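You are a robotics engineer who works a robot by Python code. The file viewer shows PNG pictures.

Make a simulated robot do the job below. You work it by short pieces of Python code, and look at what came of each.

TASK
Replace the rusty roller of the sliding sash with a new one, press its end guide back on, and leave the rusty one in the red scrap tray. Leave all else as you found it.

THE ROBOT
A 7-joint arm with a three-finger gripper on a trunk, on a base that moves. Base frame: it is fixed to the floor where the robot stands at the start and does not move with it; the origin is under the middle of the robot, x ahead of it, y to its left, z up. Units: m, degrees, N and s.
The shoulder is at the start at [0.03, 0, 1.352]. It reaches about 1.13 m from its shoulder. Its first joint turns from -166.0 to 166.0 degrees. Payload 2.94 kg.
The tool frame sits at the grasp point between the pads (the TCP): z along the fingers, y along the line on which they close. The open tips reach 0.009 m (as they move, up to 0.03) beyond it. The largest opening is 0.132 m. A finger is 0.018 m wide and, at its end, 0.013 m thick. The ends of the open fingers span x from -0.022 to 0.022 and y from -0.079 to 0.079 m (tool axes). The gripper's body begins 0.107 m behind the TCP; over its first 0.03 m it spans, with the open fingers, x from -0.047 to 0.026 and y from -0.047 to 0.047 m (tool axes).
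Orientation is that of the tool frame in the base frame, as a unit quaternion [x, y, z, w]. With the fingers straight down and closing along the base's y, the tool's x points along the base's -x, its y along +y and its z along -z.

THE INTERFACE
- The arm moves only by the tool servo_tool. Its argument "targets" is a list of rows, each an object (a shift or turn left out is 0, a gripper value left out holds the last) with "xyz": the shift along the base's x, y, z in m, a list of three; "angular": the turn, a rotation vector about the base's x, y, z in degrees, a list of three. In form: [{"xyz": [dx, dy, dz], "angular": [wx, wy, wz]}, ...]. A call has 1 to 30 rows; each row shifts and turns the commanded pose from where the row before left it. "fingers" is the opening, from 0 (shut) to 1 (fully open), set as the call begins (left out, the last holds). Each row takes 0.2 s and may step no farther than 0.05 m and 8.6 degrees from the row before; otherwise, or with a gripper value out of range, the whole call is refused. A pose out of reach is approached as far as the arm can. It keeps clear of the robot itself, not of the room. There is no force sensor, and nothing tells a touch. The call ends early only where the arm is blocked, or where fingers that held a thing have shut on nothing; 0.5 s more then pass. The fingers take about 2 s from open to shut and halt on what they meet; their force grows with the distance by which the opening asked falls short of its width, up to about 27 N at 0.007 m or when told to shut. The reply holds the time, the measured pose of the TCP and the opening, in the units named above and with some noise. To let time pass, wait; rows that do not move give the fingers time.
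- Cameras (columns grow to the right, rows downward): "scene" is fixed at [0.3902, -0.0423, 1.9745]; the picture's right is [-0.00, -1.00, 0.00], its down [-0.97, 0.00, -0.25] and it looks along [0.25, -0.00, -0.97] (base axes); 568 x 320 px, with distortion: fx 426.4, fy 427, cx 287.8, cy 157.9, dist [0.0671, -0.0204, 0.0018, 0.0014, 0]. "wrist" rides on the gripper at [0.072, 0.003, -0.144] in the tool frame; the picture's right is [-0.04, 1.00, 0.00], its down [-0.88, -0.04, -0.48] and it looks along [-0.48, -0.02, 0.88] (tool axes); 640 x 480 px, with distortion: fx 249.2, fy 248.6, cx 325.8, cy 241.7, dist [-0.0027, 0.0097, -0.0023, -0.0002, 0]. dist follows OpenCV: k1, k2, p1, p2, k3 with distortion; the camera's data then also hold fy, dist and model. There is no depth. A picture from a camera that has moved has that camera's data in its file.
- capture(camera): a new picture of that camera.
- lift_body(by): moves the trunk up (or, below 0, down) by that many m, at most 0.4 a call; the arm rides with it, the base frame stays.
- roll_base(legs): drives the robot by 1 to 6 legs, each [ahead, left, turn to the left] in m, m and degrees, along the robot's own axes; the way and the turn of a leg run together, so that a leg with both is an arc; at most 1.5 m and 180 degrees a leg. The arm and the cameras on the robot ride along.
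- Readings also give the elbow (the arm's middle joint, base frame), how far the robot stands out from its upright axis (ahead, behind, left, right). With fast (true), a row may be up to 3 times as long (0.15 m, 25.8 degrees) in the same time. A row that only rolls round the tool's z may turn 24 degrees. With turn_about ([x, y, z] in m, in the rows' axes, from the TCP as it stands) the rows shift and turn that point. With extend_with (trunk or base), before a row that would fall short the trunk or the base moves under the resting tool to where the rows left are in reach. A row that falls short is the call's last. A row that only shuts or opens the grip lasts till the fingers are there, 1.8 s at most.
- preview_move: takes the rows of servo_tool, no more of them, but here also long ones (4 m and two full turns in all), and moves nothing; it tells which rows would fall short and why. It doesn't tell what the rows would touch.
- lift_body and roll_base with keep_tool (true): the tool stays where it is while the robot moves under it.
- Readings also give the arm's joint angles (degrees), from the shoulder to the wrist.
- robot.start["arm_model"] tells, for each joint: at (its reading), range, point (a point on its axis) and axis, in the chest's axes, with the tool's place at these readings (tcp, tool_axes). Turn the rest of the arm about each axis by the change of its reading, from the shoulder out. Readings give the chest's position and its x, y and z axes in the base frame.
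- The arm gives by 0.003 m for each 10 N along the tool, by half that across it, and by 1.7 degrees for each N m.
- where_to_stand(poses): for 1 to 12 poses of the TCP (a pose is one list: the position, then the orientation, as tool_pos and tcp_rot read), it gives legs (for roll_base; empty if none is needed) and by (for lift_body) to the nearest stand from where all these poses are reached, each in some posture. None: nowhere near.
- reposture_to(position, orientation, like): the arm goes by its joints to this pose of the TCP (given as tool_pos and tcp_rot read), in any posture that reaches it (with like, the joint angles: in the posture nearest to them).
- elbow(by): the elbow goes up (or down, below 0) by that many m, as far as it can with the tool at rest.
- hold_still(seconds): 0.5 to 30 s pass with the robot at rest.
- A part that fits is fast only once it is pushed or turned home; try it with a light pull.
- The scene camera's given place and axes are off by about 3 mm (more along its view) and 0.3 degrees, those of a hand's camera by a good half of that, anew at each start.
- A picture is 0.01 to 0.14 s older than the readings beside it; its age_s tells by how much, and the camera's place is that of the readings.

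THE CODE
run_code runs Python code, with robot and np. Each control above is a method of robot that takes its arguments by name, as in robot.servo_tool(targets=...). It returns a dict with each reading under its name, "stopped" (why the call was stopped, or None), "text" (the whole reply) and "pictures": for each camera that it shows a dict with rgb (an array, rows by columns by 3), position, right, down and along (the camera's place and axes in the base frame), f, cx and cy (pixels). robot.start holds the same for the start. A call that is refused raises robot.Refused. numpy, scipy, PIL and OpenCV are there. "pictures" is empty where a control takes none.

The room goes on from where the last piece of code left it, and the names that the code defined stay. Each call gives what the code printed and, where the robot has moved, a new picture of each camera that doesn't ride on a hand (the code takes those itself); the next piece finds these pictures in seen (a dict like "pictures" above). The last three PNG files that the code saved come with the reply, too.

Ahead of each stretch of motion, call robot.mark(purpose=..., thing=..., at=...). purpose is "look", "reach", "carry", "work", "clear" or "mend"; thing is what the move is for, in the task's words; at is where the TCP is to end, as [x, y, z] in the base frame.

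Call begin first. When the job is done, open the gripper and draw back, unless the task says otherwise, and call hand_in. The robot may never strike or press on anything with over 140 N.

Request:
begin()

```text
The code runs in /workdir/runs/start0.
time: 0.0
tool_pos: [0.4081, -0.3426, 1.1961]
tcp_rot: [0.0, 1.0, 0.001, -0.001]
finger_gap: 0.1318
joint angles: [42.3, 9.1, 23.8, 103.7, 0.1, 43.3, -42.4]
elbow: [0.1715, -0.1273, 1.7376]
trunk travel left (down, up): [-0.415, 0.125]
robot x, y, heading: [-0.0013, -0.0026, 0.2]
stands out: [0.475, 0.27, 0.27, 0.431]
chest position: [0.004, -0.0026, 1.3513]
chest axes: [[1.0, 0.0, -0.0032], [0.0, 1.0, 0.0015], [0.0032, -0.0015, 1.0]]
at 0 s; pictures: scene
```

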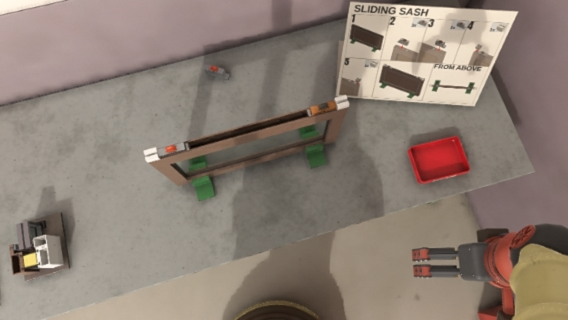

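```python
from PIL import Image
import cv2
print(robot.start.keys())
print(robot.start['text'])
print(robot.start['arm_model'])
s=robot.capture(camera='scene'); p=s['pictures']['scene']
print({k:v for k,v in p.items() if k!='rgb'})
Image.fromarray(p['rgb']).resize((1704,960),Image.LANCZOS).save('s.png')
w=robot.capture(camera='wrist'); pw=w['pictures']['wrist']
print({k:v for k,v in pw.items() if k!='rgb'})
Image.fromarray(pw['rgb']).resize((1280,960),Image.LANCZOS).save('w.png')
Image.fromarray(p['rgb'][0:115,330:525]).resize((1560,920),Image.LANCZOS).save('card.png')
```

```text
dict_keys(['stopped', 'text', 'time', 'tool_pos', 'tcp_rot', 'finger_gap', 'joint angles', 'elbow', 'trunk travel left (down, up)', 'robot x, y, heading', 'stands out', 'chest position', 'chest axes', 'pictures', 'arm_model'])
time: 0.0
tool_pos: [0.4081, -0.3426, 1.1961]
tcp_rot: [0.0, 1.0, 0.001, -0.001]
finger_gap: 0.1318
joint angles: [42.3, 9.1, 23.8, 103.7, 0.1, 43.3, -42.4]
elbow: [0.1715, -0.1273, 1.7376]
trunk travel left (down, up): [-0.415, 0.125]
robot x, y, heading: [-0.0013, -0.0026, 0.2]
stands out: [0.475, 0.27, 0.27, 0.431]
chest position: [0.004, -0.0026, 1.3513]
chest axes: [[1.0, 0.0, -0.0032], [0.0, 1.0, 0.0015], [0.0032, -0.0015, 1.0]]
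{'at': [42.3, 9.11, 23.78, 103.71, 0.09, 43.28, -42.36], 'range': [[-164.0, 164.0], [-84.0, 118.0], [-26.0, 95.0], [2.0, 147.0], [-164.0, 164.0], [-115.0, 115.0], [-172.0, 172.0]], 'point': [[0.0262, 0.0018, -0.1768], [0.0256, 0.0021, 0.0012], [0.0511, -0.0214, 0.2221], [0.1662, -0.1264, 0.3878], [0.2559, -0.2079, 0.3208], [0.3992, -0.338, 0.1175], [0.3996, -0.3381, 0.0475]], 'axis': [[0.0032, -0.0015, -1.0], [0.673, 0.7397, 0.001], [0.673, 0.7397, 0.001], [0.673, 0.7397, 0.001], [0.5105, -0.4635, -0.7243], [0.6738, 0.7389, 0.0021], [0.0054, -0.0021, -1.0]], 'slides': [False, False, False, False, False, False, False], 'tcp': [0.4006, -0.3385, -0.1505], 'tool_axes': [[-1.0, -0.0001, -0.0054], [-0.0001, 1.0, -0.0021], [0.0054, -0.0021, -1.0]]}
{'position': array([ 0.3902, -0.0423,  1.9745]), 'right': array([-0.0022, -1.    ,  0.    ]), 'down': array([-0.9678,  0.0022, -0.2518]), 'along': array([ 2.518e-01, -6.000e-04, -9.678e-01]), 'f': 426.4, 'cx': 287.8, 'cy': 157.9, 'fy': 427.0, 'dist': array([ 0.0671, -0.0204,  0.0018,  0.0014,  0.    ]), 'model': 'radial', 'age_s': 0.034}
{'position': array([ 0.3364, -0.3387,  1.3391]), 'right': array([0.0429, 0.9991, 0.002 ]), 'down': array([ 0.8791, -0.0387,  0.475 ]), 'along': array([ 0.4747, -0.0186, -0.88  ]), 'f': 249.2, 'cx': 325.8, 'cy': 241.7, 'fy': 248.6, 'dist': array([-0.0027,  0.0097, -0.0023, -0.0002,  0.    ]), 'model': 'radial', 'age_s': 0.039}
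at 0 s; pictures: s.png, w.png, card.png
```

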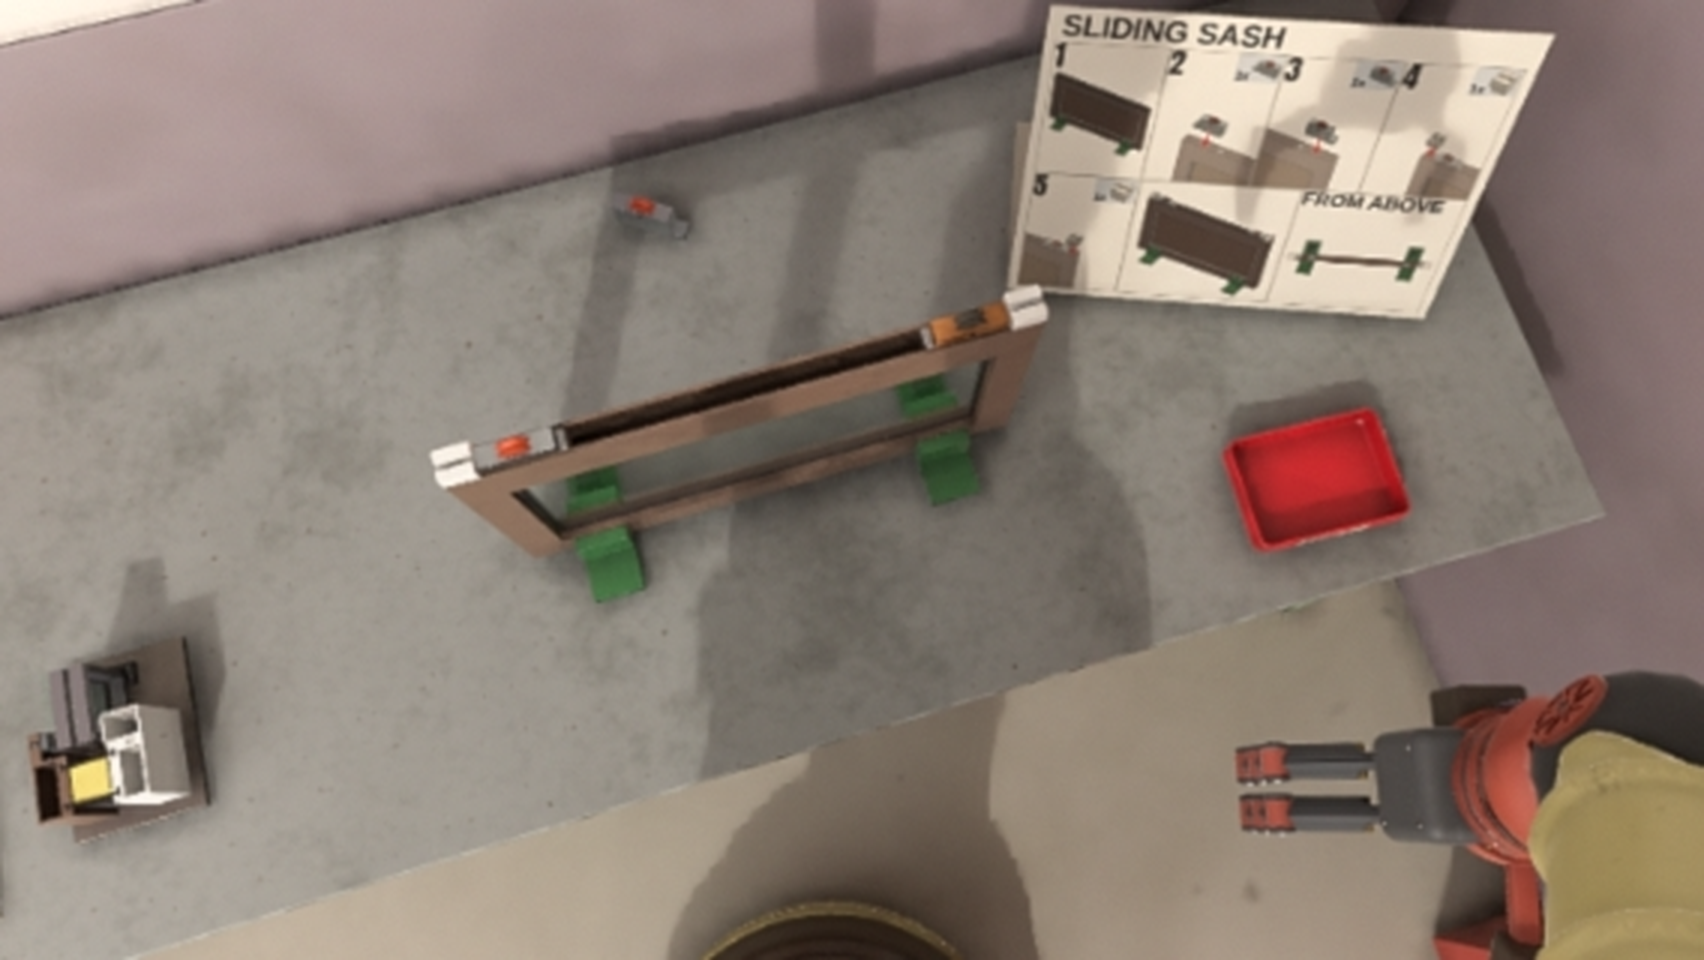

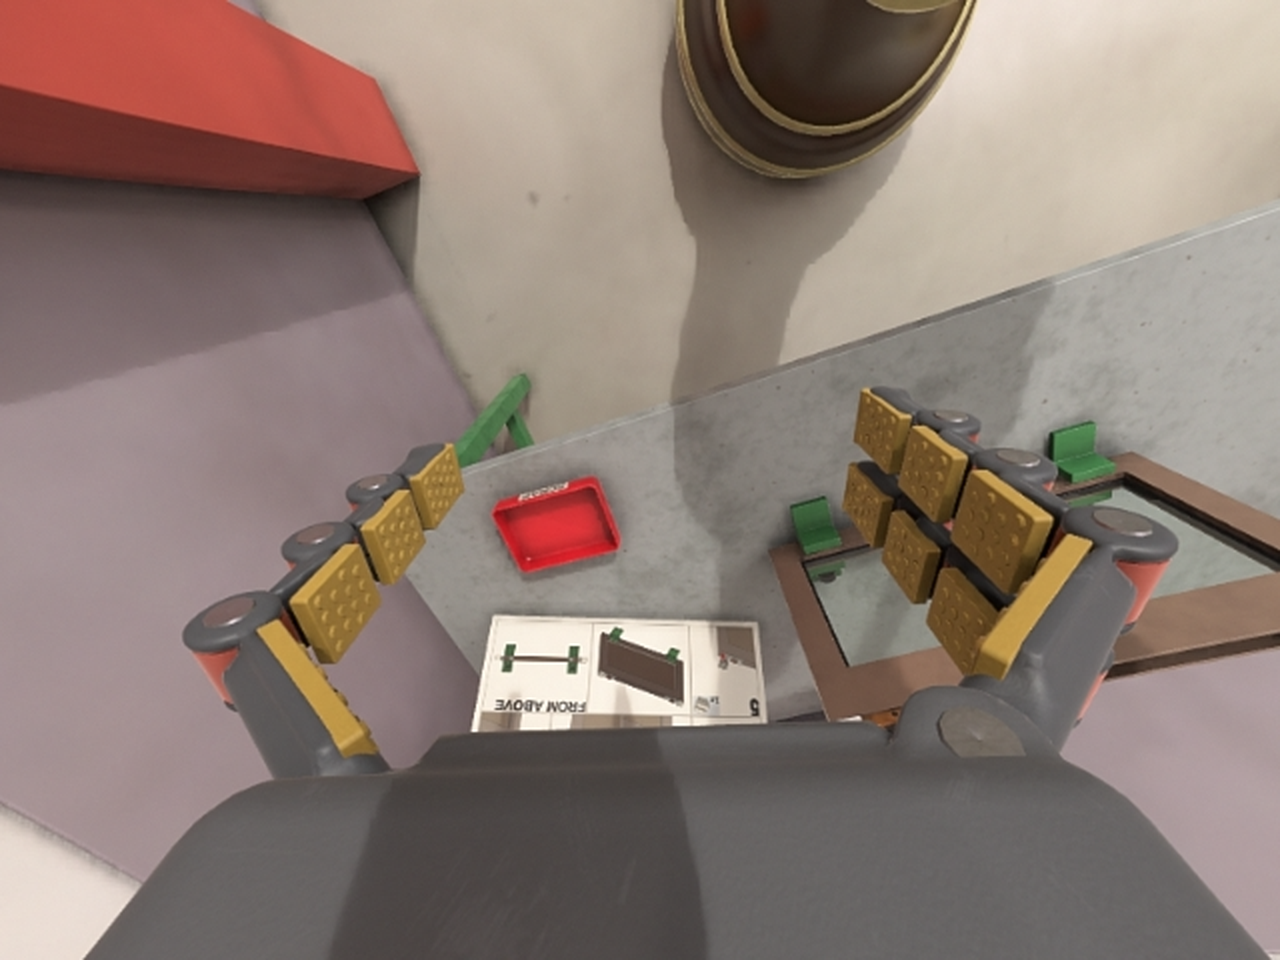

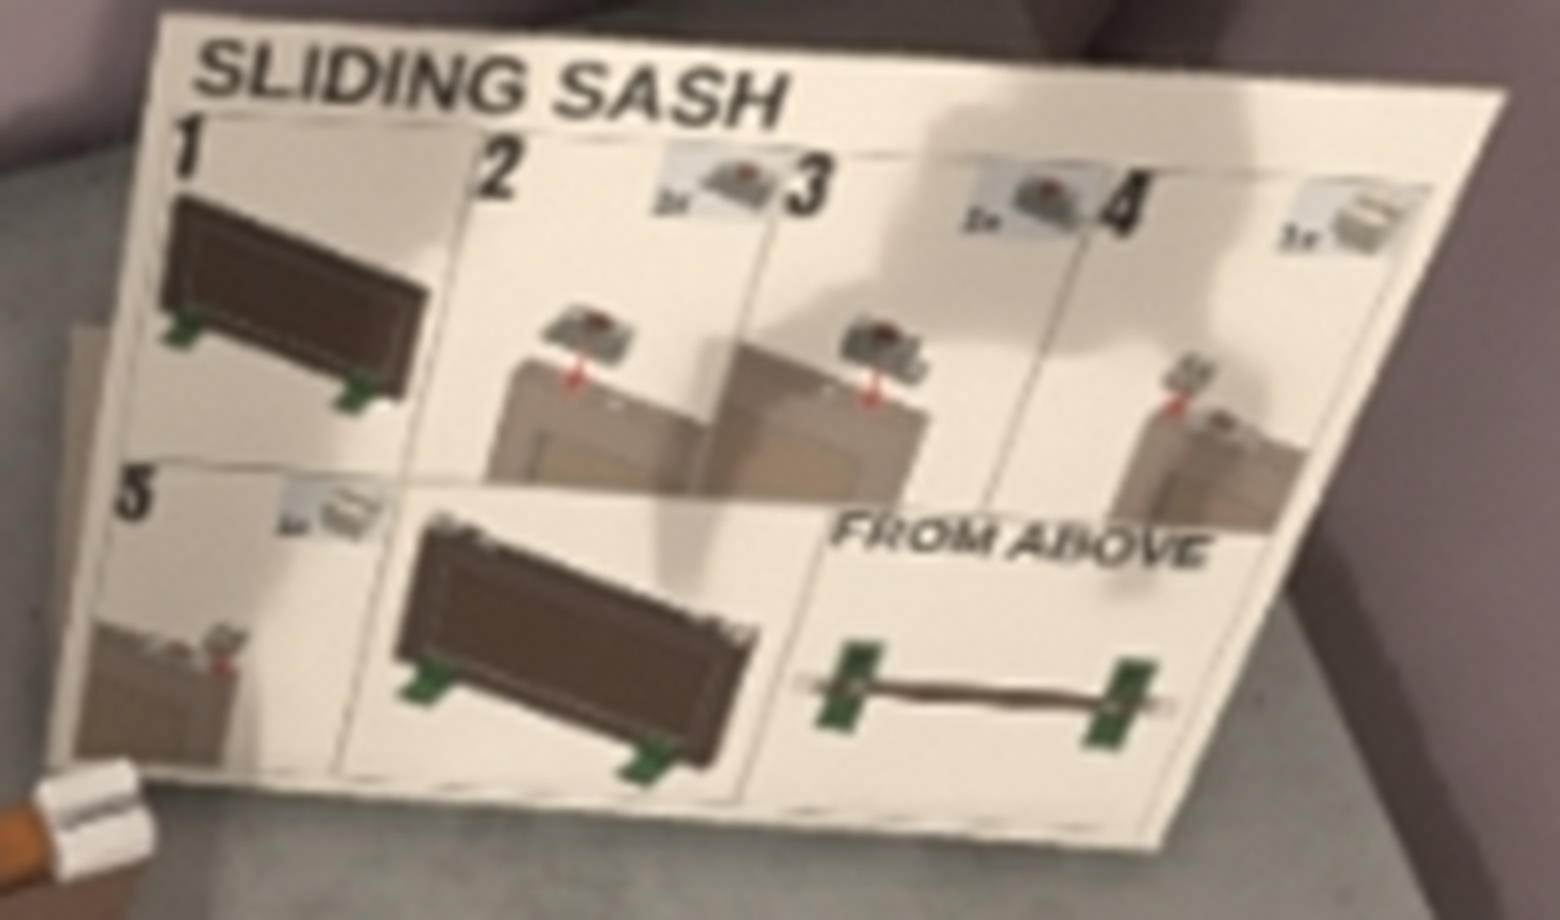

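```python
from scipy.spatial.transform import Rotation as R
def cap(cam,n=4):
    ps=[robot.capture(camera=cam)['pictures'][cam] for i in range(n)]
    p=dict(ps[-1]); p['rgb']=np.mean([q['rgb'].astype(float) for q in ps],0).round().astype(np.uint8)
    for k in ['position','right','down','along']:
        p[k]=np.mean([q[k] for q in ps],0)
    return p
def K(p): return np.array([[p['f'],0,p['cx']],[0,p['fy'],p['cy']],[0,0,1.]])
def Rm(p): return np.array([p['right'],p['down'],p['along']]).T
def ray(p,uv):
    n=cv2.undistortPoints(np.array([[uv]],float),K(p),np.array(p['dist']))[0,0]
    d=Rm(p)@np.array([n[0],n[1],1]); return d/np.linalg.norm(d)
def onz(p,uv,z):
    d=ray(p,uv); return p['position']+d*(z-p['position'][2])/d[2]
def proj(p,X):
    X=np.atleast_2d(np.array(X,float)); c=(X-p['position'])@Rm(p)
    return cv2.projectPoints(c,np.zeros(3),np.zeros(3),K(p),np.array(p['dist']))[0][:,0]
def tri(obs):
    A=np.zeros((3,3));b=np.zeros(3)
    for p,uv in obs:
        d=ray(p,uv);M=np.eye(3)-np.outer(d,d);A+=M;b+=M@p['position']
    X=np.linalg.solve(A,b)
    return X,[np.round(proj(p,X)[0]-uv,2) for p,uv in obs]
from PIL import ImageDraw
def crop(p,x0,y0,x1,y1,name,s=None,pts=None,step=10,gam=1.0):
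    if s is None: s=int(min(1400/(x1-x0),1100/(y1-y0)))
    a=p['rgb'][y0:y1,x0:x1]
    if gam!=1: a=(255*(a/255.)**gam).astype(np.uint8)
    im=Image.fromarray(a).resize(((x1-x0)*s,(y1-y0)*s),Image.BICUBIC)
    d=ImageDraw.Draw(im)
    for x in range((x0//step+1)*step,x1,step):
        X=(x-x0+.5)*s; d.line([X,0,X,8],fill=(0,255,255)); d.text((X+2,8),str(x),fill=(0,255,255))
    for y in range((y0//step+1)*step,y1,step):
        Y=(y-y0+.5)*s; d.line([0,Y,8,Y],fill=(0,255,255)); d.text((10,Y-5),str(y),fill=(0,255,255))
    if pts is not None:
        for u,v in pts:
            X=(u-x0+.5)*s;Y=(v-y0+.5)*s; d.ellipse([X-2,Y-2,X+2,Y+2],fill=(0,255,0))
    im.save(name); print(name,'origin',x0,y0,'scale',s)
    return im
S0=cap('scene',10); W0=cap('wrist',6)
crop(S0,295,85,365,135,'a.png',20)
crop(S0,135,125,205,175,'b.png',20)
crop(S0,195,55,245,90,'c.png',24)
```

```text
a.png origin 295 85 scale 20
b.png origin 135 125 scale 20
c.png origin 195 55 scale 24
at 0 s; pictures: a.png, b.png, c.png
```

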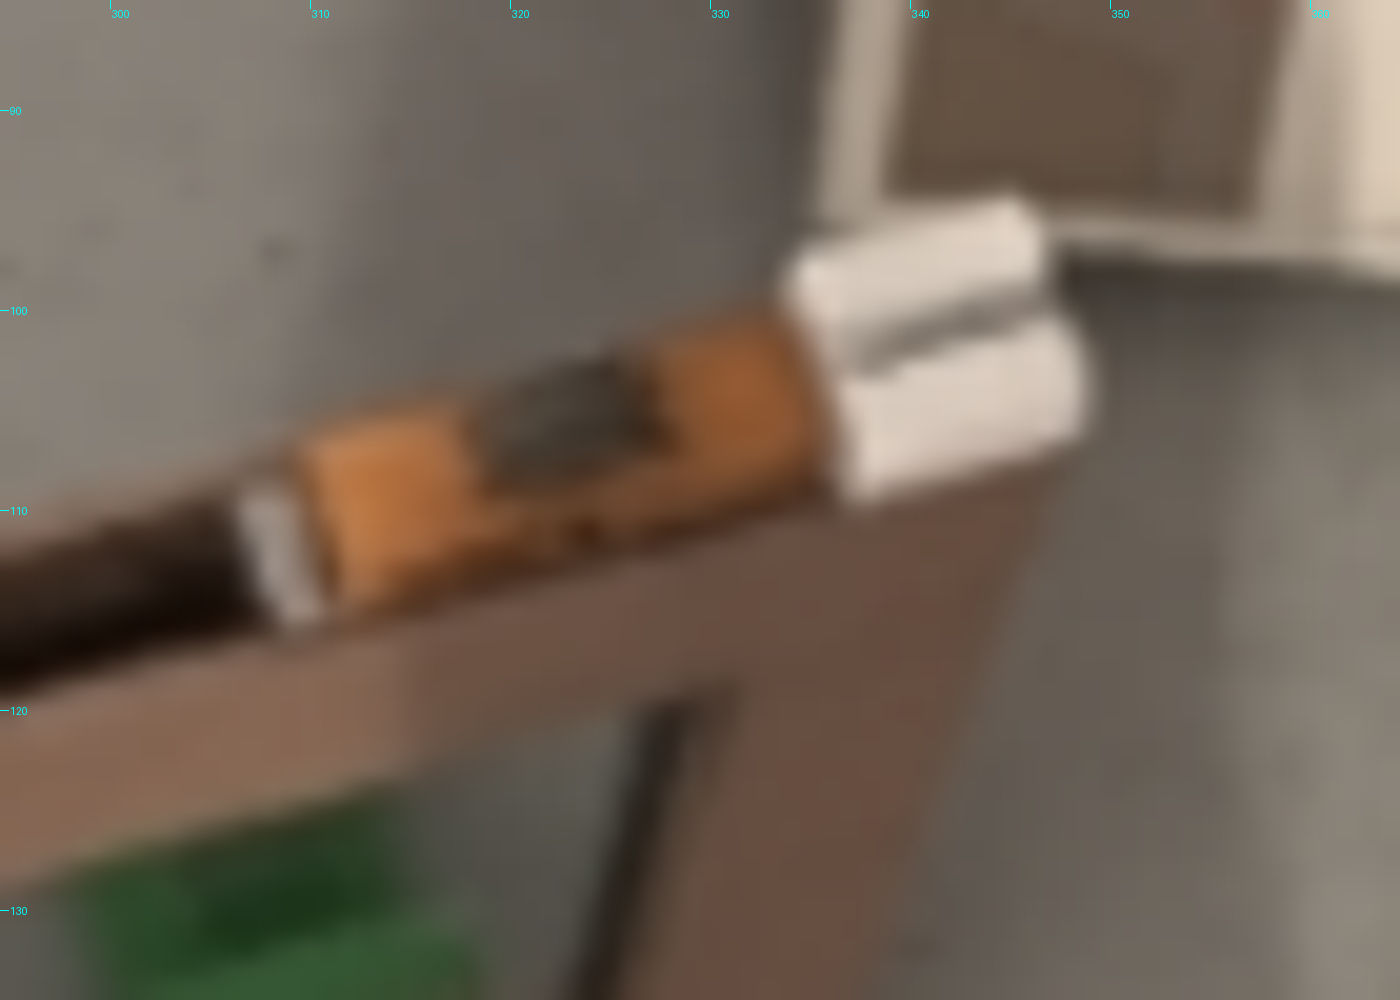

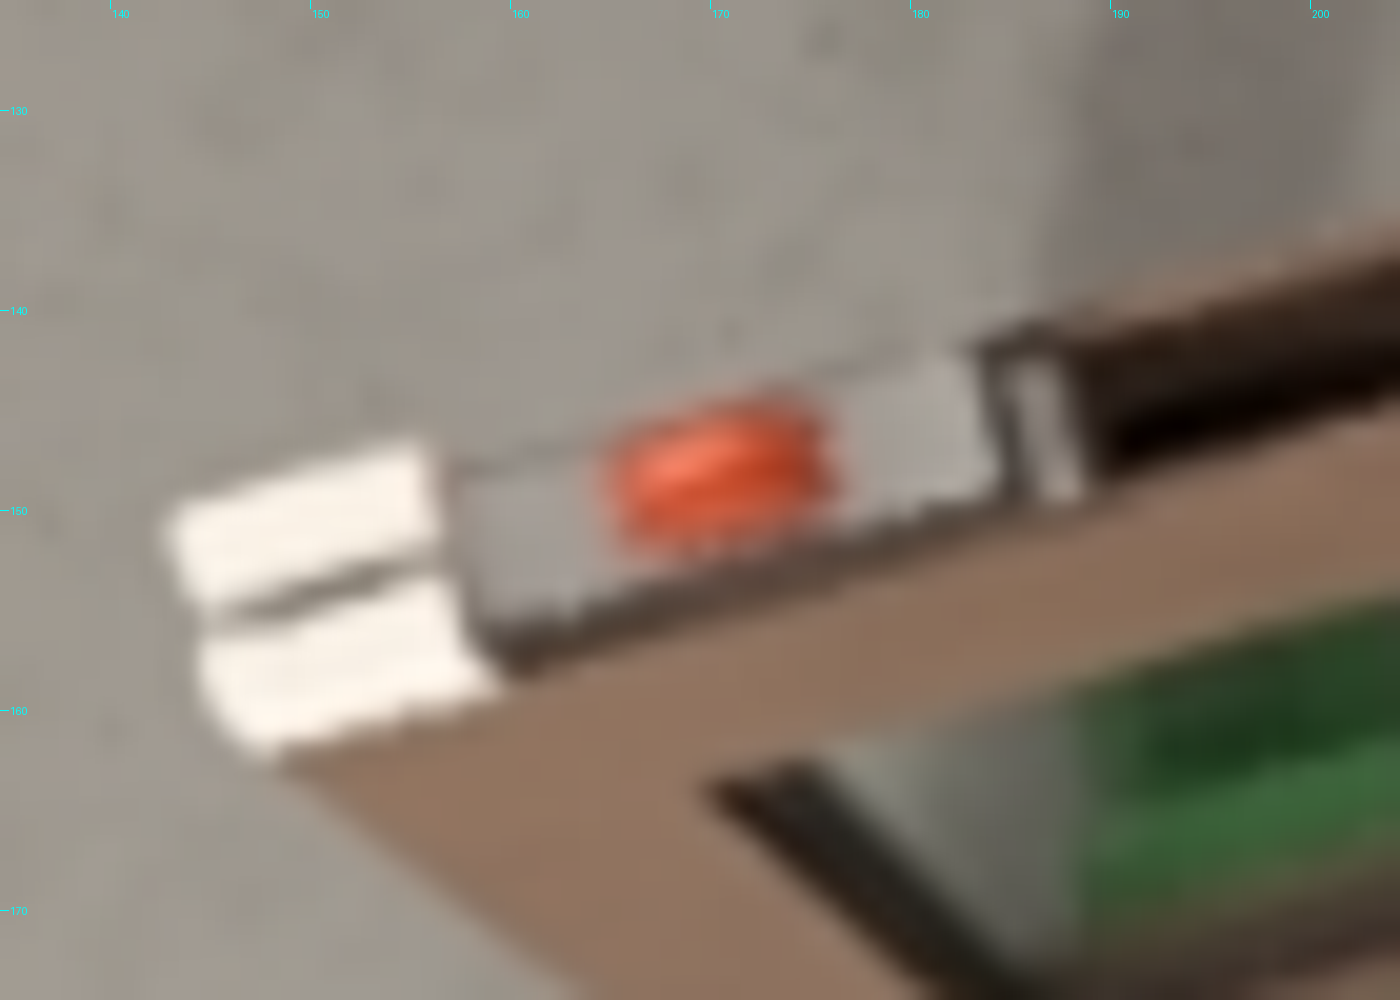

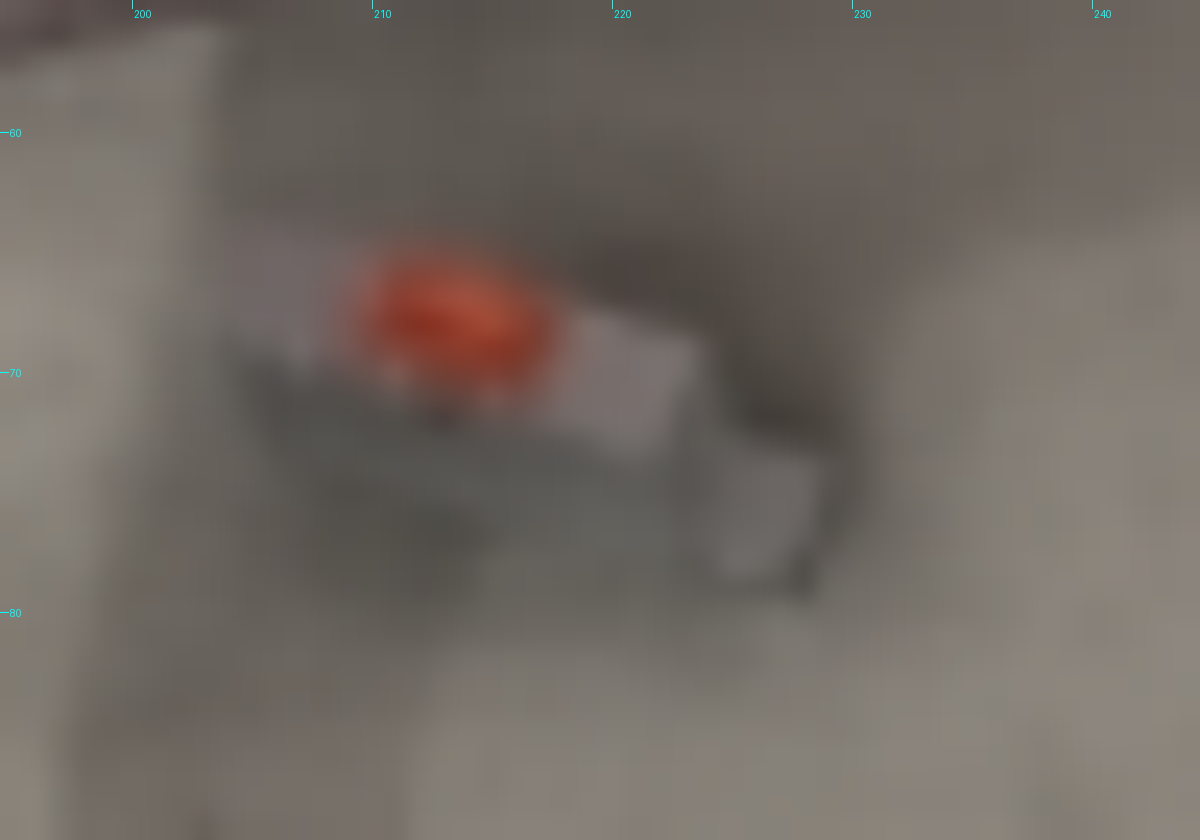

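```python
crop(W0,370,190,640,380,'a.png',5,step=20)
crop(W0,220,220,400,380,'b.png',7,step=20)
crop(S0,280,80,490,200,'c.png',7,step=20)
```

```text
a.png origin 370 190 scale 5
b.png origin 220 220 scale 7
c.png origin 280 80 scale 7
at 0 s; pictures: a.png, b.png, c.png
```

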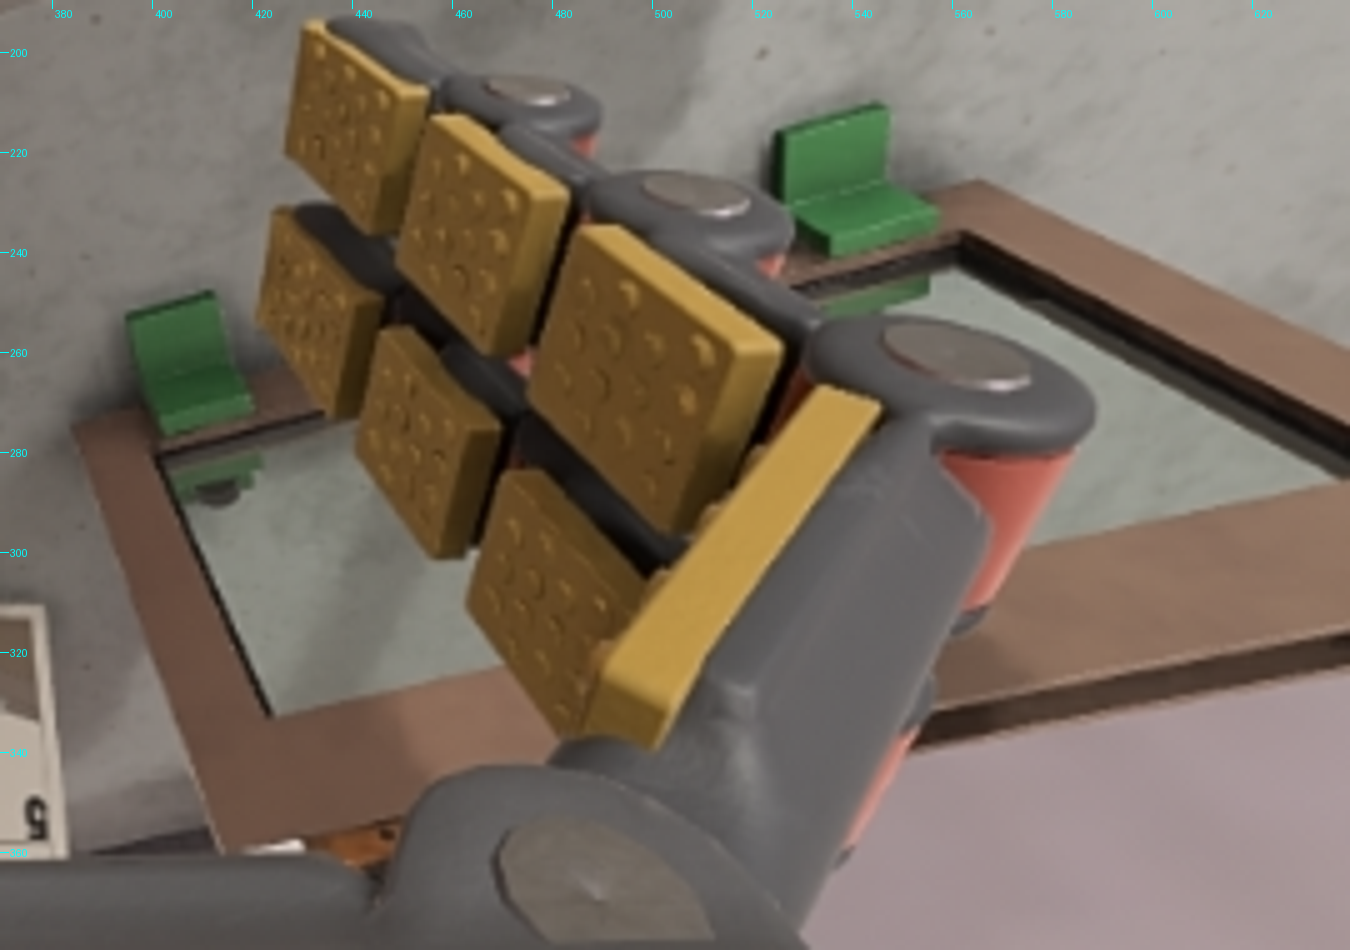

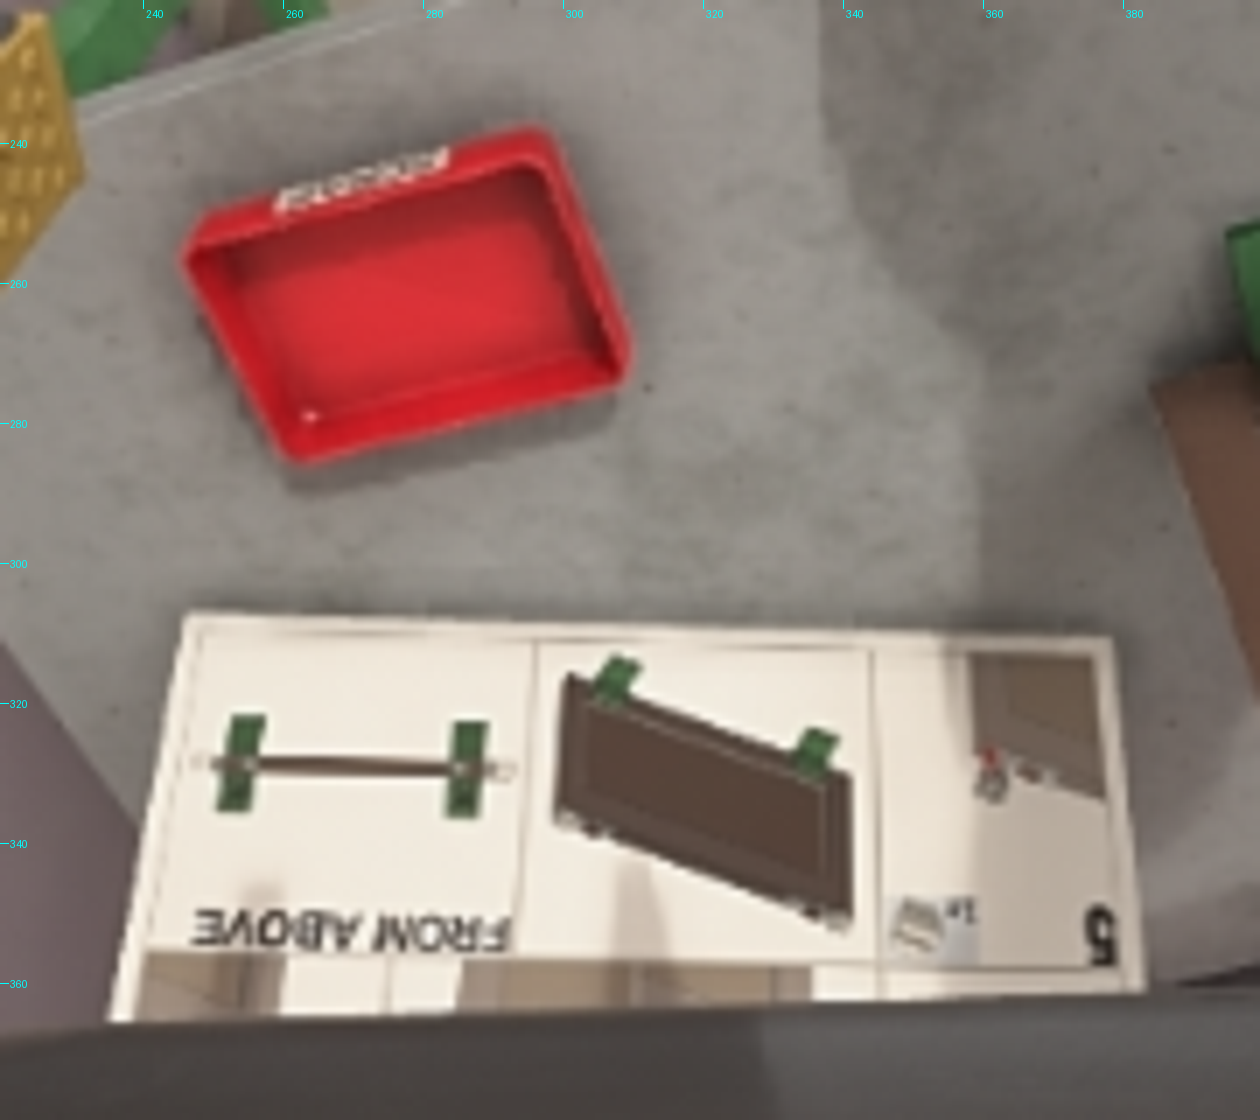

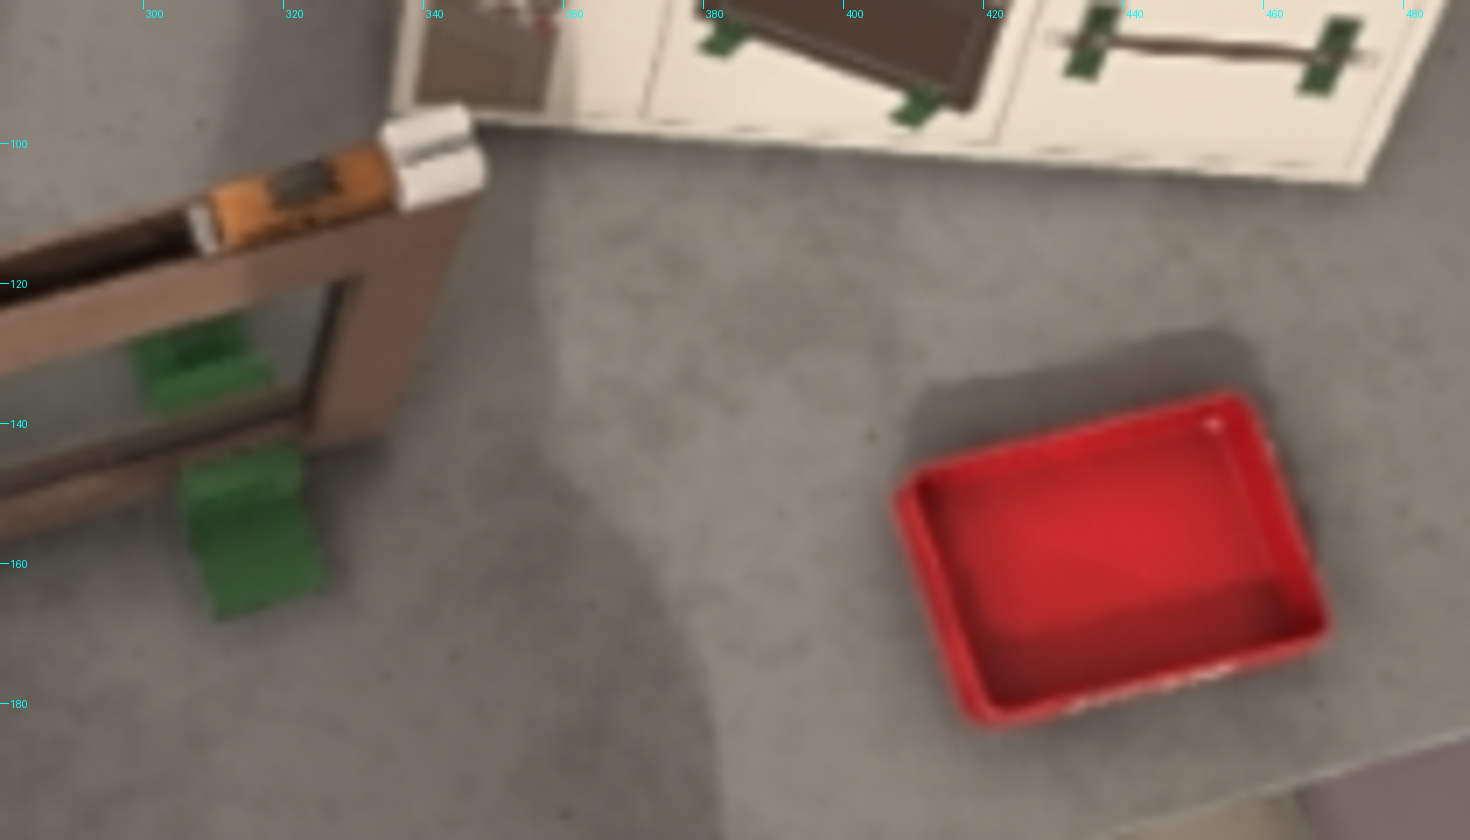

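```python
np.set_printoptions(precision=4,suppress=True)
def px(o,s): return lambda X,Y:(o[0]+X/s-.5,o[1]+Y/s-.5)
wa=px((370,190),5);wb=px((220,220),7);sc=px((280,80),7);sa=px((295,85),20);sb=px((135,125),20);sn=px((195,55),24);sf=px((0,0),3)
for n,a,b in [('speck',sc(871,436),wb(648,387)),('card corner',sc(1364,184),wb(187,612)),('sash bottom R',sc(385,434),wa(72,428)),('inner top R',sa(738,682),wa(272,717)),
 ('guide bottom in',sa(848,503),wa(303,840)),('axle',sa(585,530),wa(386,833)),('sash bottom L',sf(537,557),wa(980,180)),
 ('tray rim far R',sc(1243,394),wb(293,462)),('tray rim near R',sc(1329,634),wb(184,258)),('tray far L',sc(912,474),wb(626,380)),('tray near L',sc(992,722),wb(540,160))]:
    print(n,*tri([(S0,a),(W0,b)]))
```

```text
speck [ 0.7595 -0.3925  0.7497] [array([ 1.1 , -0.55]), array([ 1.01, -0.65])]
card corner [ 0.8673 -0.6044  0.759 ] [array([ 0.54, -0.09]), array([ 0.48, -0.15])]
sash bottom R [ 0.7603 -0.1862  0.7596] [array([ 1.44, -1.29]), array([ 1.44, -1.38])]
inner top R [ 0.7507 -0.1526  0.9792] [array([ 0.78, -0.66]), array([ 0.88, -0.81])]
guide bottom in [ 0.7528 -0.1601  1.0347] [array([ 0.85, -0.66]), array([ 0.98, -0.87])]
axle [ 0.7501 -0.1296  1.0344] [array([ 0.98, -0.83]), array([ 1.17, -1.06])]
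sash bottom L [0.6321 0.274  0.7483] [array([ 0.62, -1.33]), array([ 1.14, -1.43])]
tray rim far R [ 0.765  -0.5337  0.7863] [array([ 0.74, -0.17]), array([ 0.7 , -0.26])]
tray rim near R [ 0.6607 -0.5526  0.7988] [array([ 1.  , -0.16]), array([ 1.01, -0.31])]
tray far L [ 0.7331 -0.3984  0.7818] [array([ 0.91, -0.44]), array([ 0.86, -0.54])]
tray near L [ 0.6271 -0.4195  0.7937] [array([ 1.23, -0.62]), array([ 1.25, -0.81])]
at 0 s; pictures: none, as the robot has not moved
```

```python
be=[onz(S0,sf(*q),0.75) for q in [(0,321),(300,245),(610,166),(1030,55)]]
fe=[onz(S0,sf(*q),0.75) for q in [(130,960),(700,778),(1150,650),(1603,515)]]
print(np.array(be)); print(np.array(fe))
d=be[0]-be[-1]; d/=np.linalg.norm(d); nw=np.array([d[1],-d[0],0]); print(nw,np.degrees(np.arctan2(nw[1],nw[0])),[b@nw for b in be],[b@nw for b in fe])
c=[onz(S0,sn(*q),0.778) for q in [(228,220),(700,335),(660,460),(215,335)]]
print(np.array(c)); cn=np.mean(c,0); print(cn,cn@nw)
print('guide R',[onz(S0,sa(*q),1.045) for q in [(785,258),(1022,192),(1085,365),(838,432)]])
print('guide L',[onz(S0,sb(*q),1.045) for q in [(165,510),(422,438),(462,620),(205,690)]])
def Rtool(yaw):  # tool x direction at yaw (deg), fingers down
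    a=np.radians(yaw); x=np.array([np.cos(a),np.sin(a),0]); z=np.array([0,0,-1.]); return R.from_matrix(np.array([x,np.cross(z,x),z]).T)
for off in [0,180]:
    P=[[0.765,-0.172,1.06,*Rtool(-74.4+off).as_quat()],[0.765,-0.172,1.16,*Rtool(-74.4+off).as_quat()],[cn[0],cn[1],0.79,*Rtool(-104+off).as_quat()],[cn[0]-.05,cn[1],1.15,*Rtool(-104+off).as_quat()],[0.70,-0.475,0.80,*Rtool(-74.4+off).as_quat()],[0.68,-0.3,0.78,*Rtool(-74.4+off).as_quat()]]
    print(robot.where_to_stand(poses=[[float(v) for v in q] for q in P])['text'])
crop(S0,400,200,568,320,'a.png',8,step=20)
crop(S0,0,0,360,120,'b.png',4,step=20)
```

```text
[[ 0.8704  0.8195  0.75  ]
 [ 0.954   0.5357  0.75  ]
 [ 1.0446  0.224   0.75  ]
 [ 1.174  -0.2211  0.75  ]]
[[ 0.271   0.6053  0.75  ]
 [ 0.4196  0.1106  0.75  ]
 [ 0.537  -0.3134  0.75  ]
 [ 0.6685 -0.7519  0.75  ]]
[0.96   0.2801 0.    ] 16.26812732828619 [np.float64(1.0650680060472437), np.float64(1.0658840391443454), np.float64(1.0655187613119432), np.float64(1.0650680060472437)] [np.float64(0.42969360518881805), np.float64(0.4337496710930489), np.float64(0.4276695835778199), np.float64(0.4310874685268221)]
[[1.     0.213  0.778 ]
 [0.9842 0.1524 0.778 ]
 [0.9669 0.1569 0.778 ]
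 [0.9841 0.214  0.778 ]]
[0.9838 0.1841 0.778 ] 0.9959822199291337
guide R [array([ 0.7776, -0.1504,  1.045 ]), array([ 0.7857, -0.1783,  1.045 ]), array([ 0.7641, -0.1848,  1.045 ]), array([ 0.7559, -0.156 ,  1.045 ])]
guide L [array([0.6513, 0.2834, 1.045 ]), array([0.6596, 0.2555, 1.045 ]), array([0.6384, 0.2494, 1.045 ]), array([0.6304, 0.2773, 1.045 ])]
legs: [[0.3, 0.075, 0.0]]
by: -0.1
legs: [[0.3, 0.075, 0.0]]
by: -0.1
a.png origin 400 200 scale 8
b.png origin 0 0 scale 4
at 0 s; pictures: scene, a.png, b.png
```

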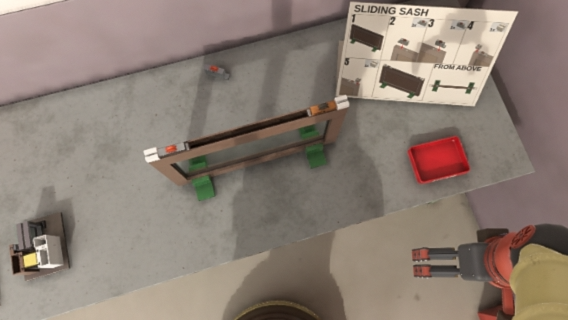

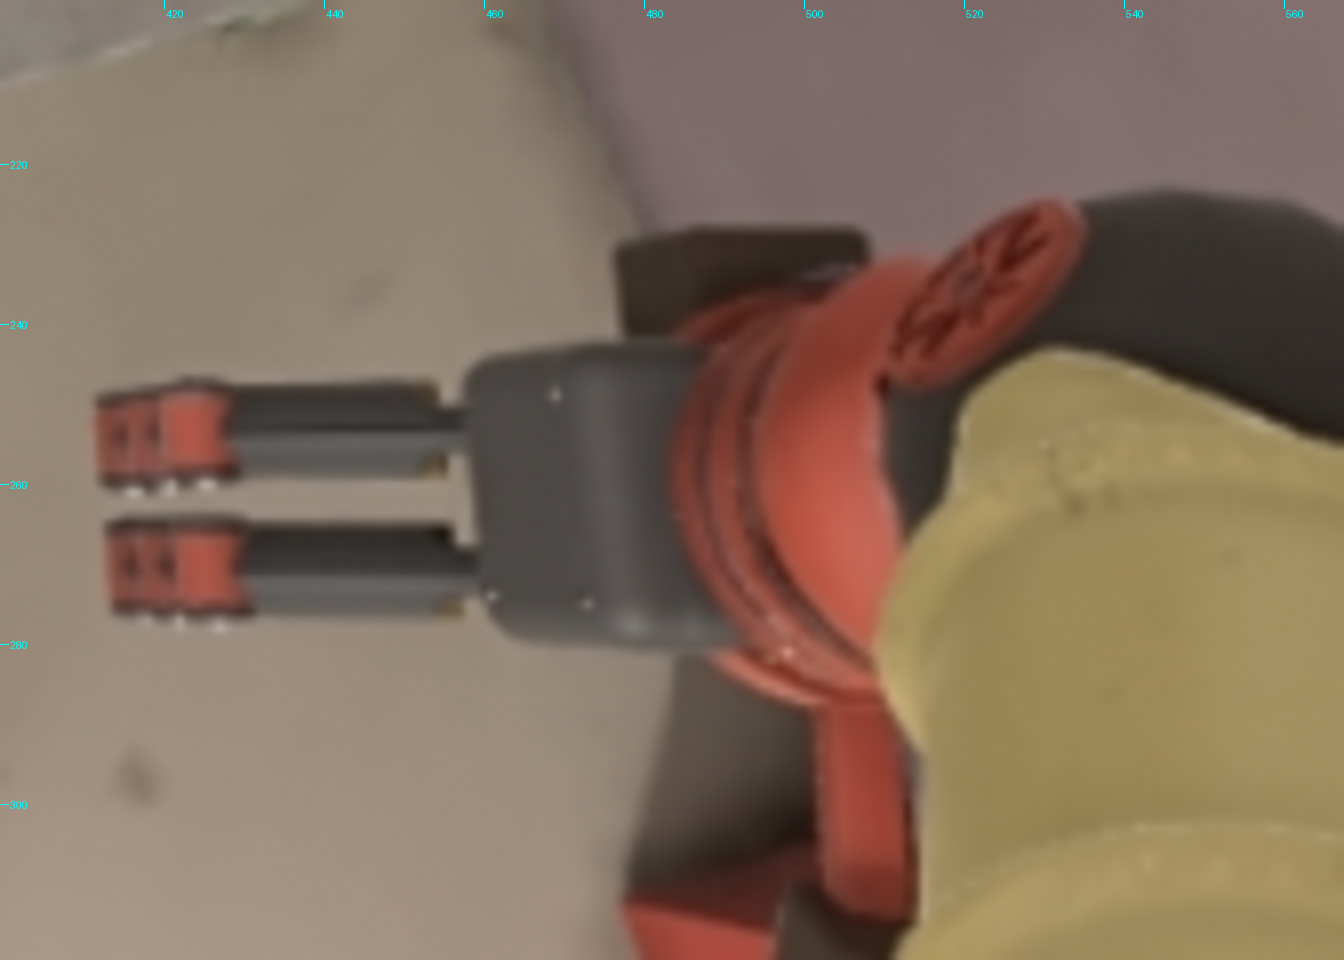

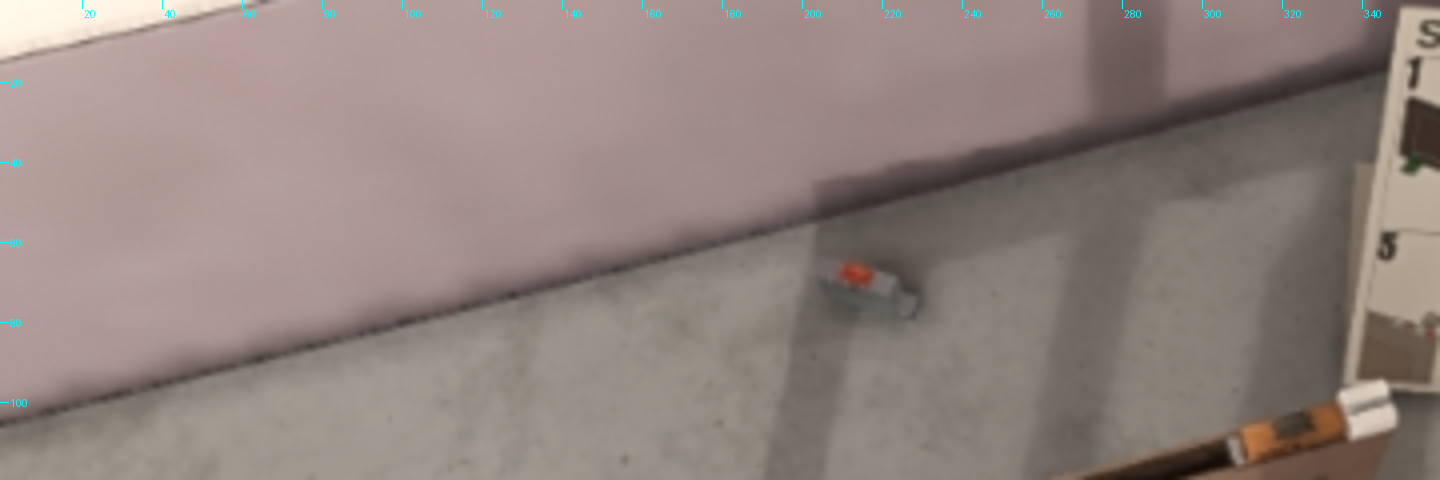

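```python
robot.mark(purpose='reach',thing='end guide',at=[0.61,-0.27,1.196])
r=robot.roll_base(legs=[[0.21,0.07,0]])
print(r['text'])
W1=cap('wrist',4); S1=cap('scene',4)
print(S1['position'],W1['position'])
crop(W1,0,0,640,480,'w.png',2,step=50)
```

```text
time: 2.8
tool_pos: [0.6203, -0.2726, 1.1942]
tcp_rot: [0.001, 1.0, 0.001, -0.001]
finger_gap: 0.1318
joint angles: [42.2, 9.2, 23.8, 103.6, 0.0, 43.4, -42.3]
elbow: [0.3865, -0.061, 1.7379]
trunk travel left (down, up): [-0.415, 0.125]
robot x, y, heading: [0.2115, 0.071, -0.4]
stands out: [0.476, 0.286, 0.27, 0.43]
chest position: [0.2164, 0.0681, 1.3494]
chest axes: [[1.0, -0.0033, -0.0036], [0.0033, 1.0, 0.0015], [0.0036, -0.0015, 1.0]]
[ 0.3902 -0.0423  1.9745] [ 0.5476 -0.2688  1.3391]
w.png origin 0 0 scale 2
at 3 s; pictures: scene, w.png
```

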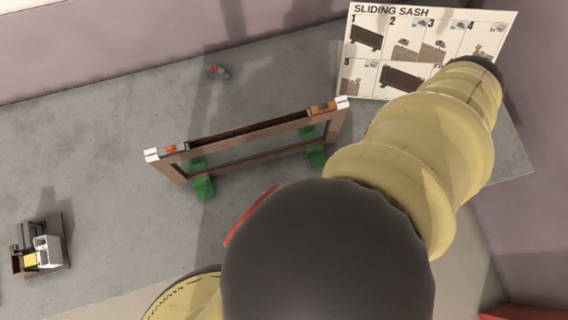

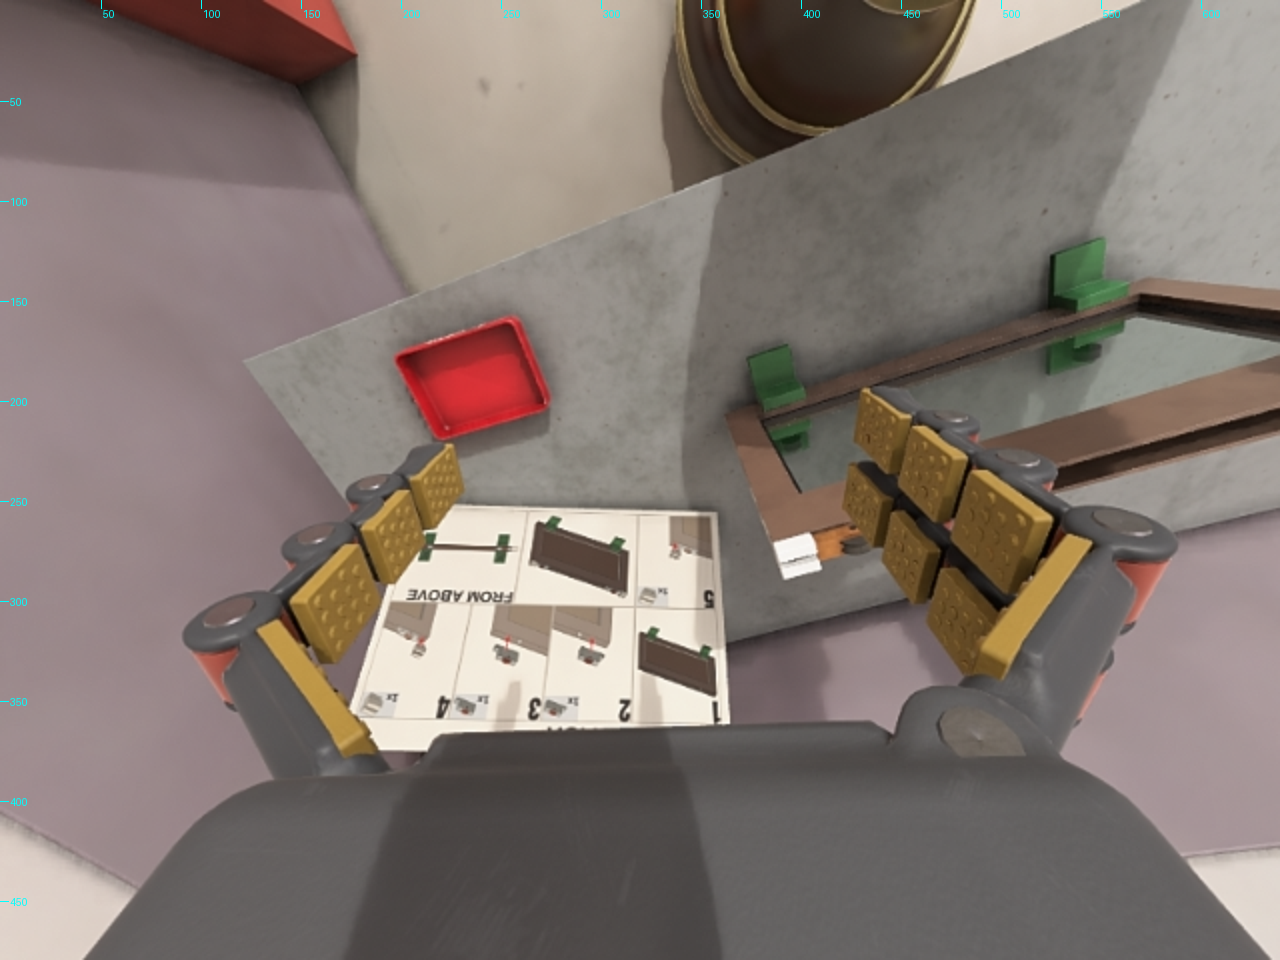

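```python
crop(W1,375,245,445,300,'a.png',20)
Image.fromarray(W1['rgb'][245:380,170:370][::-1,::-1]).resize((1400,945),Image.BICUBIC).save('b.png')
```

```text
a.png origin 375 245 scale 20
at 3 s; pictures: a.png, b.png
```

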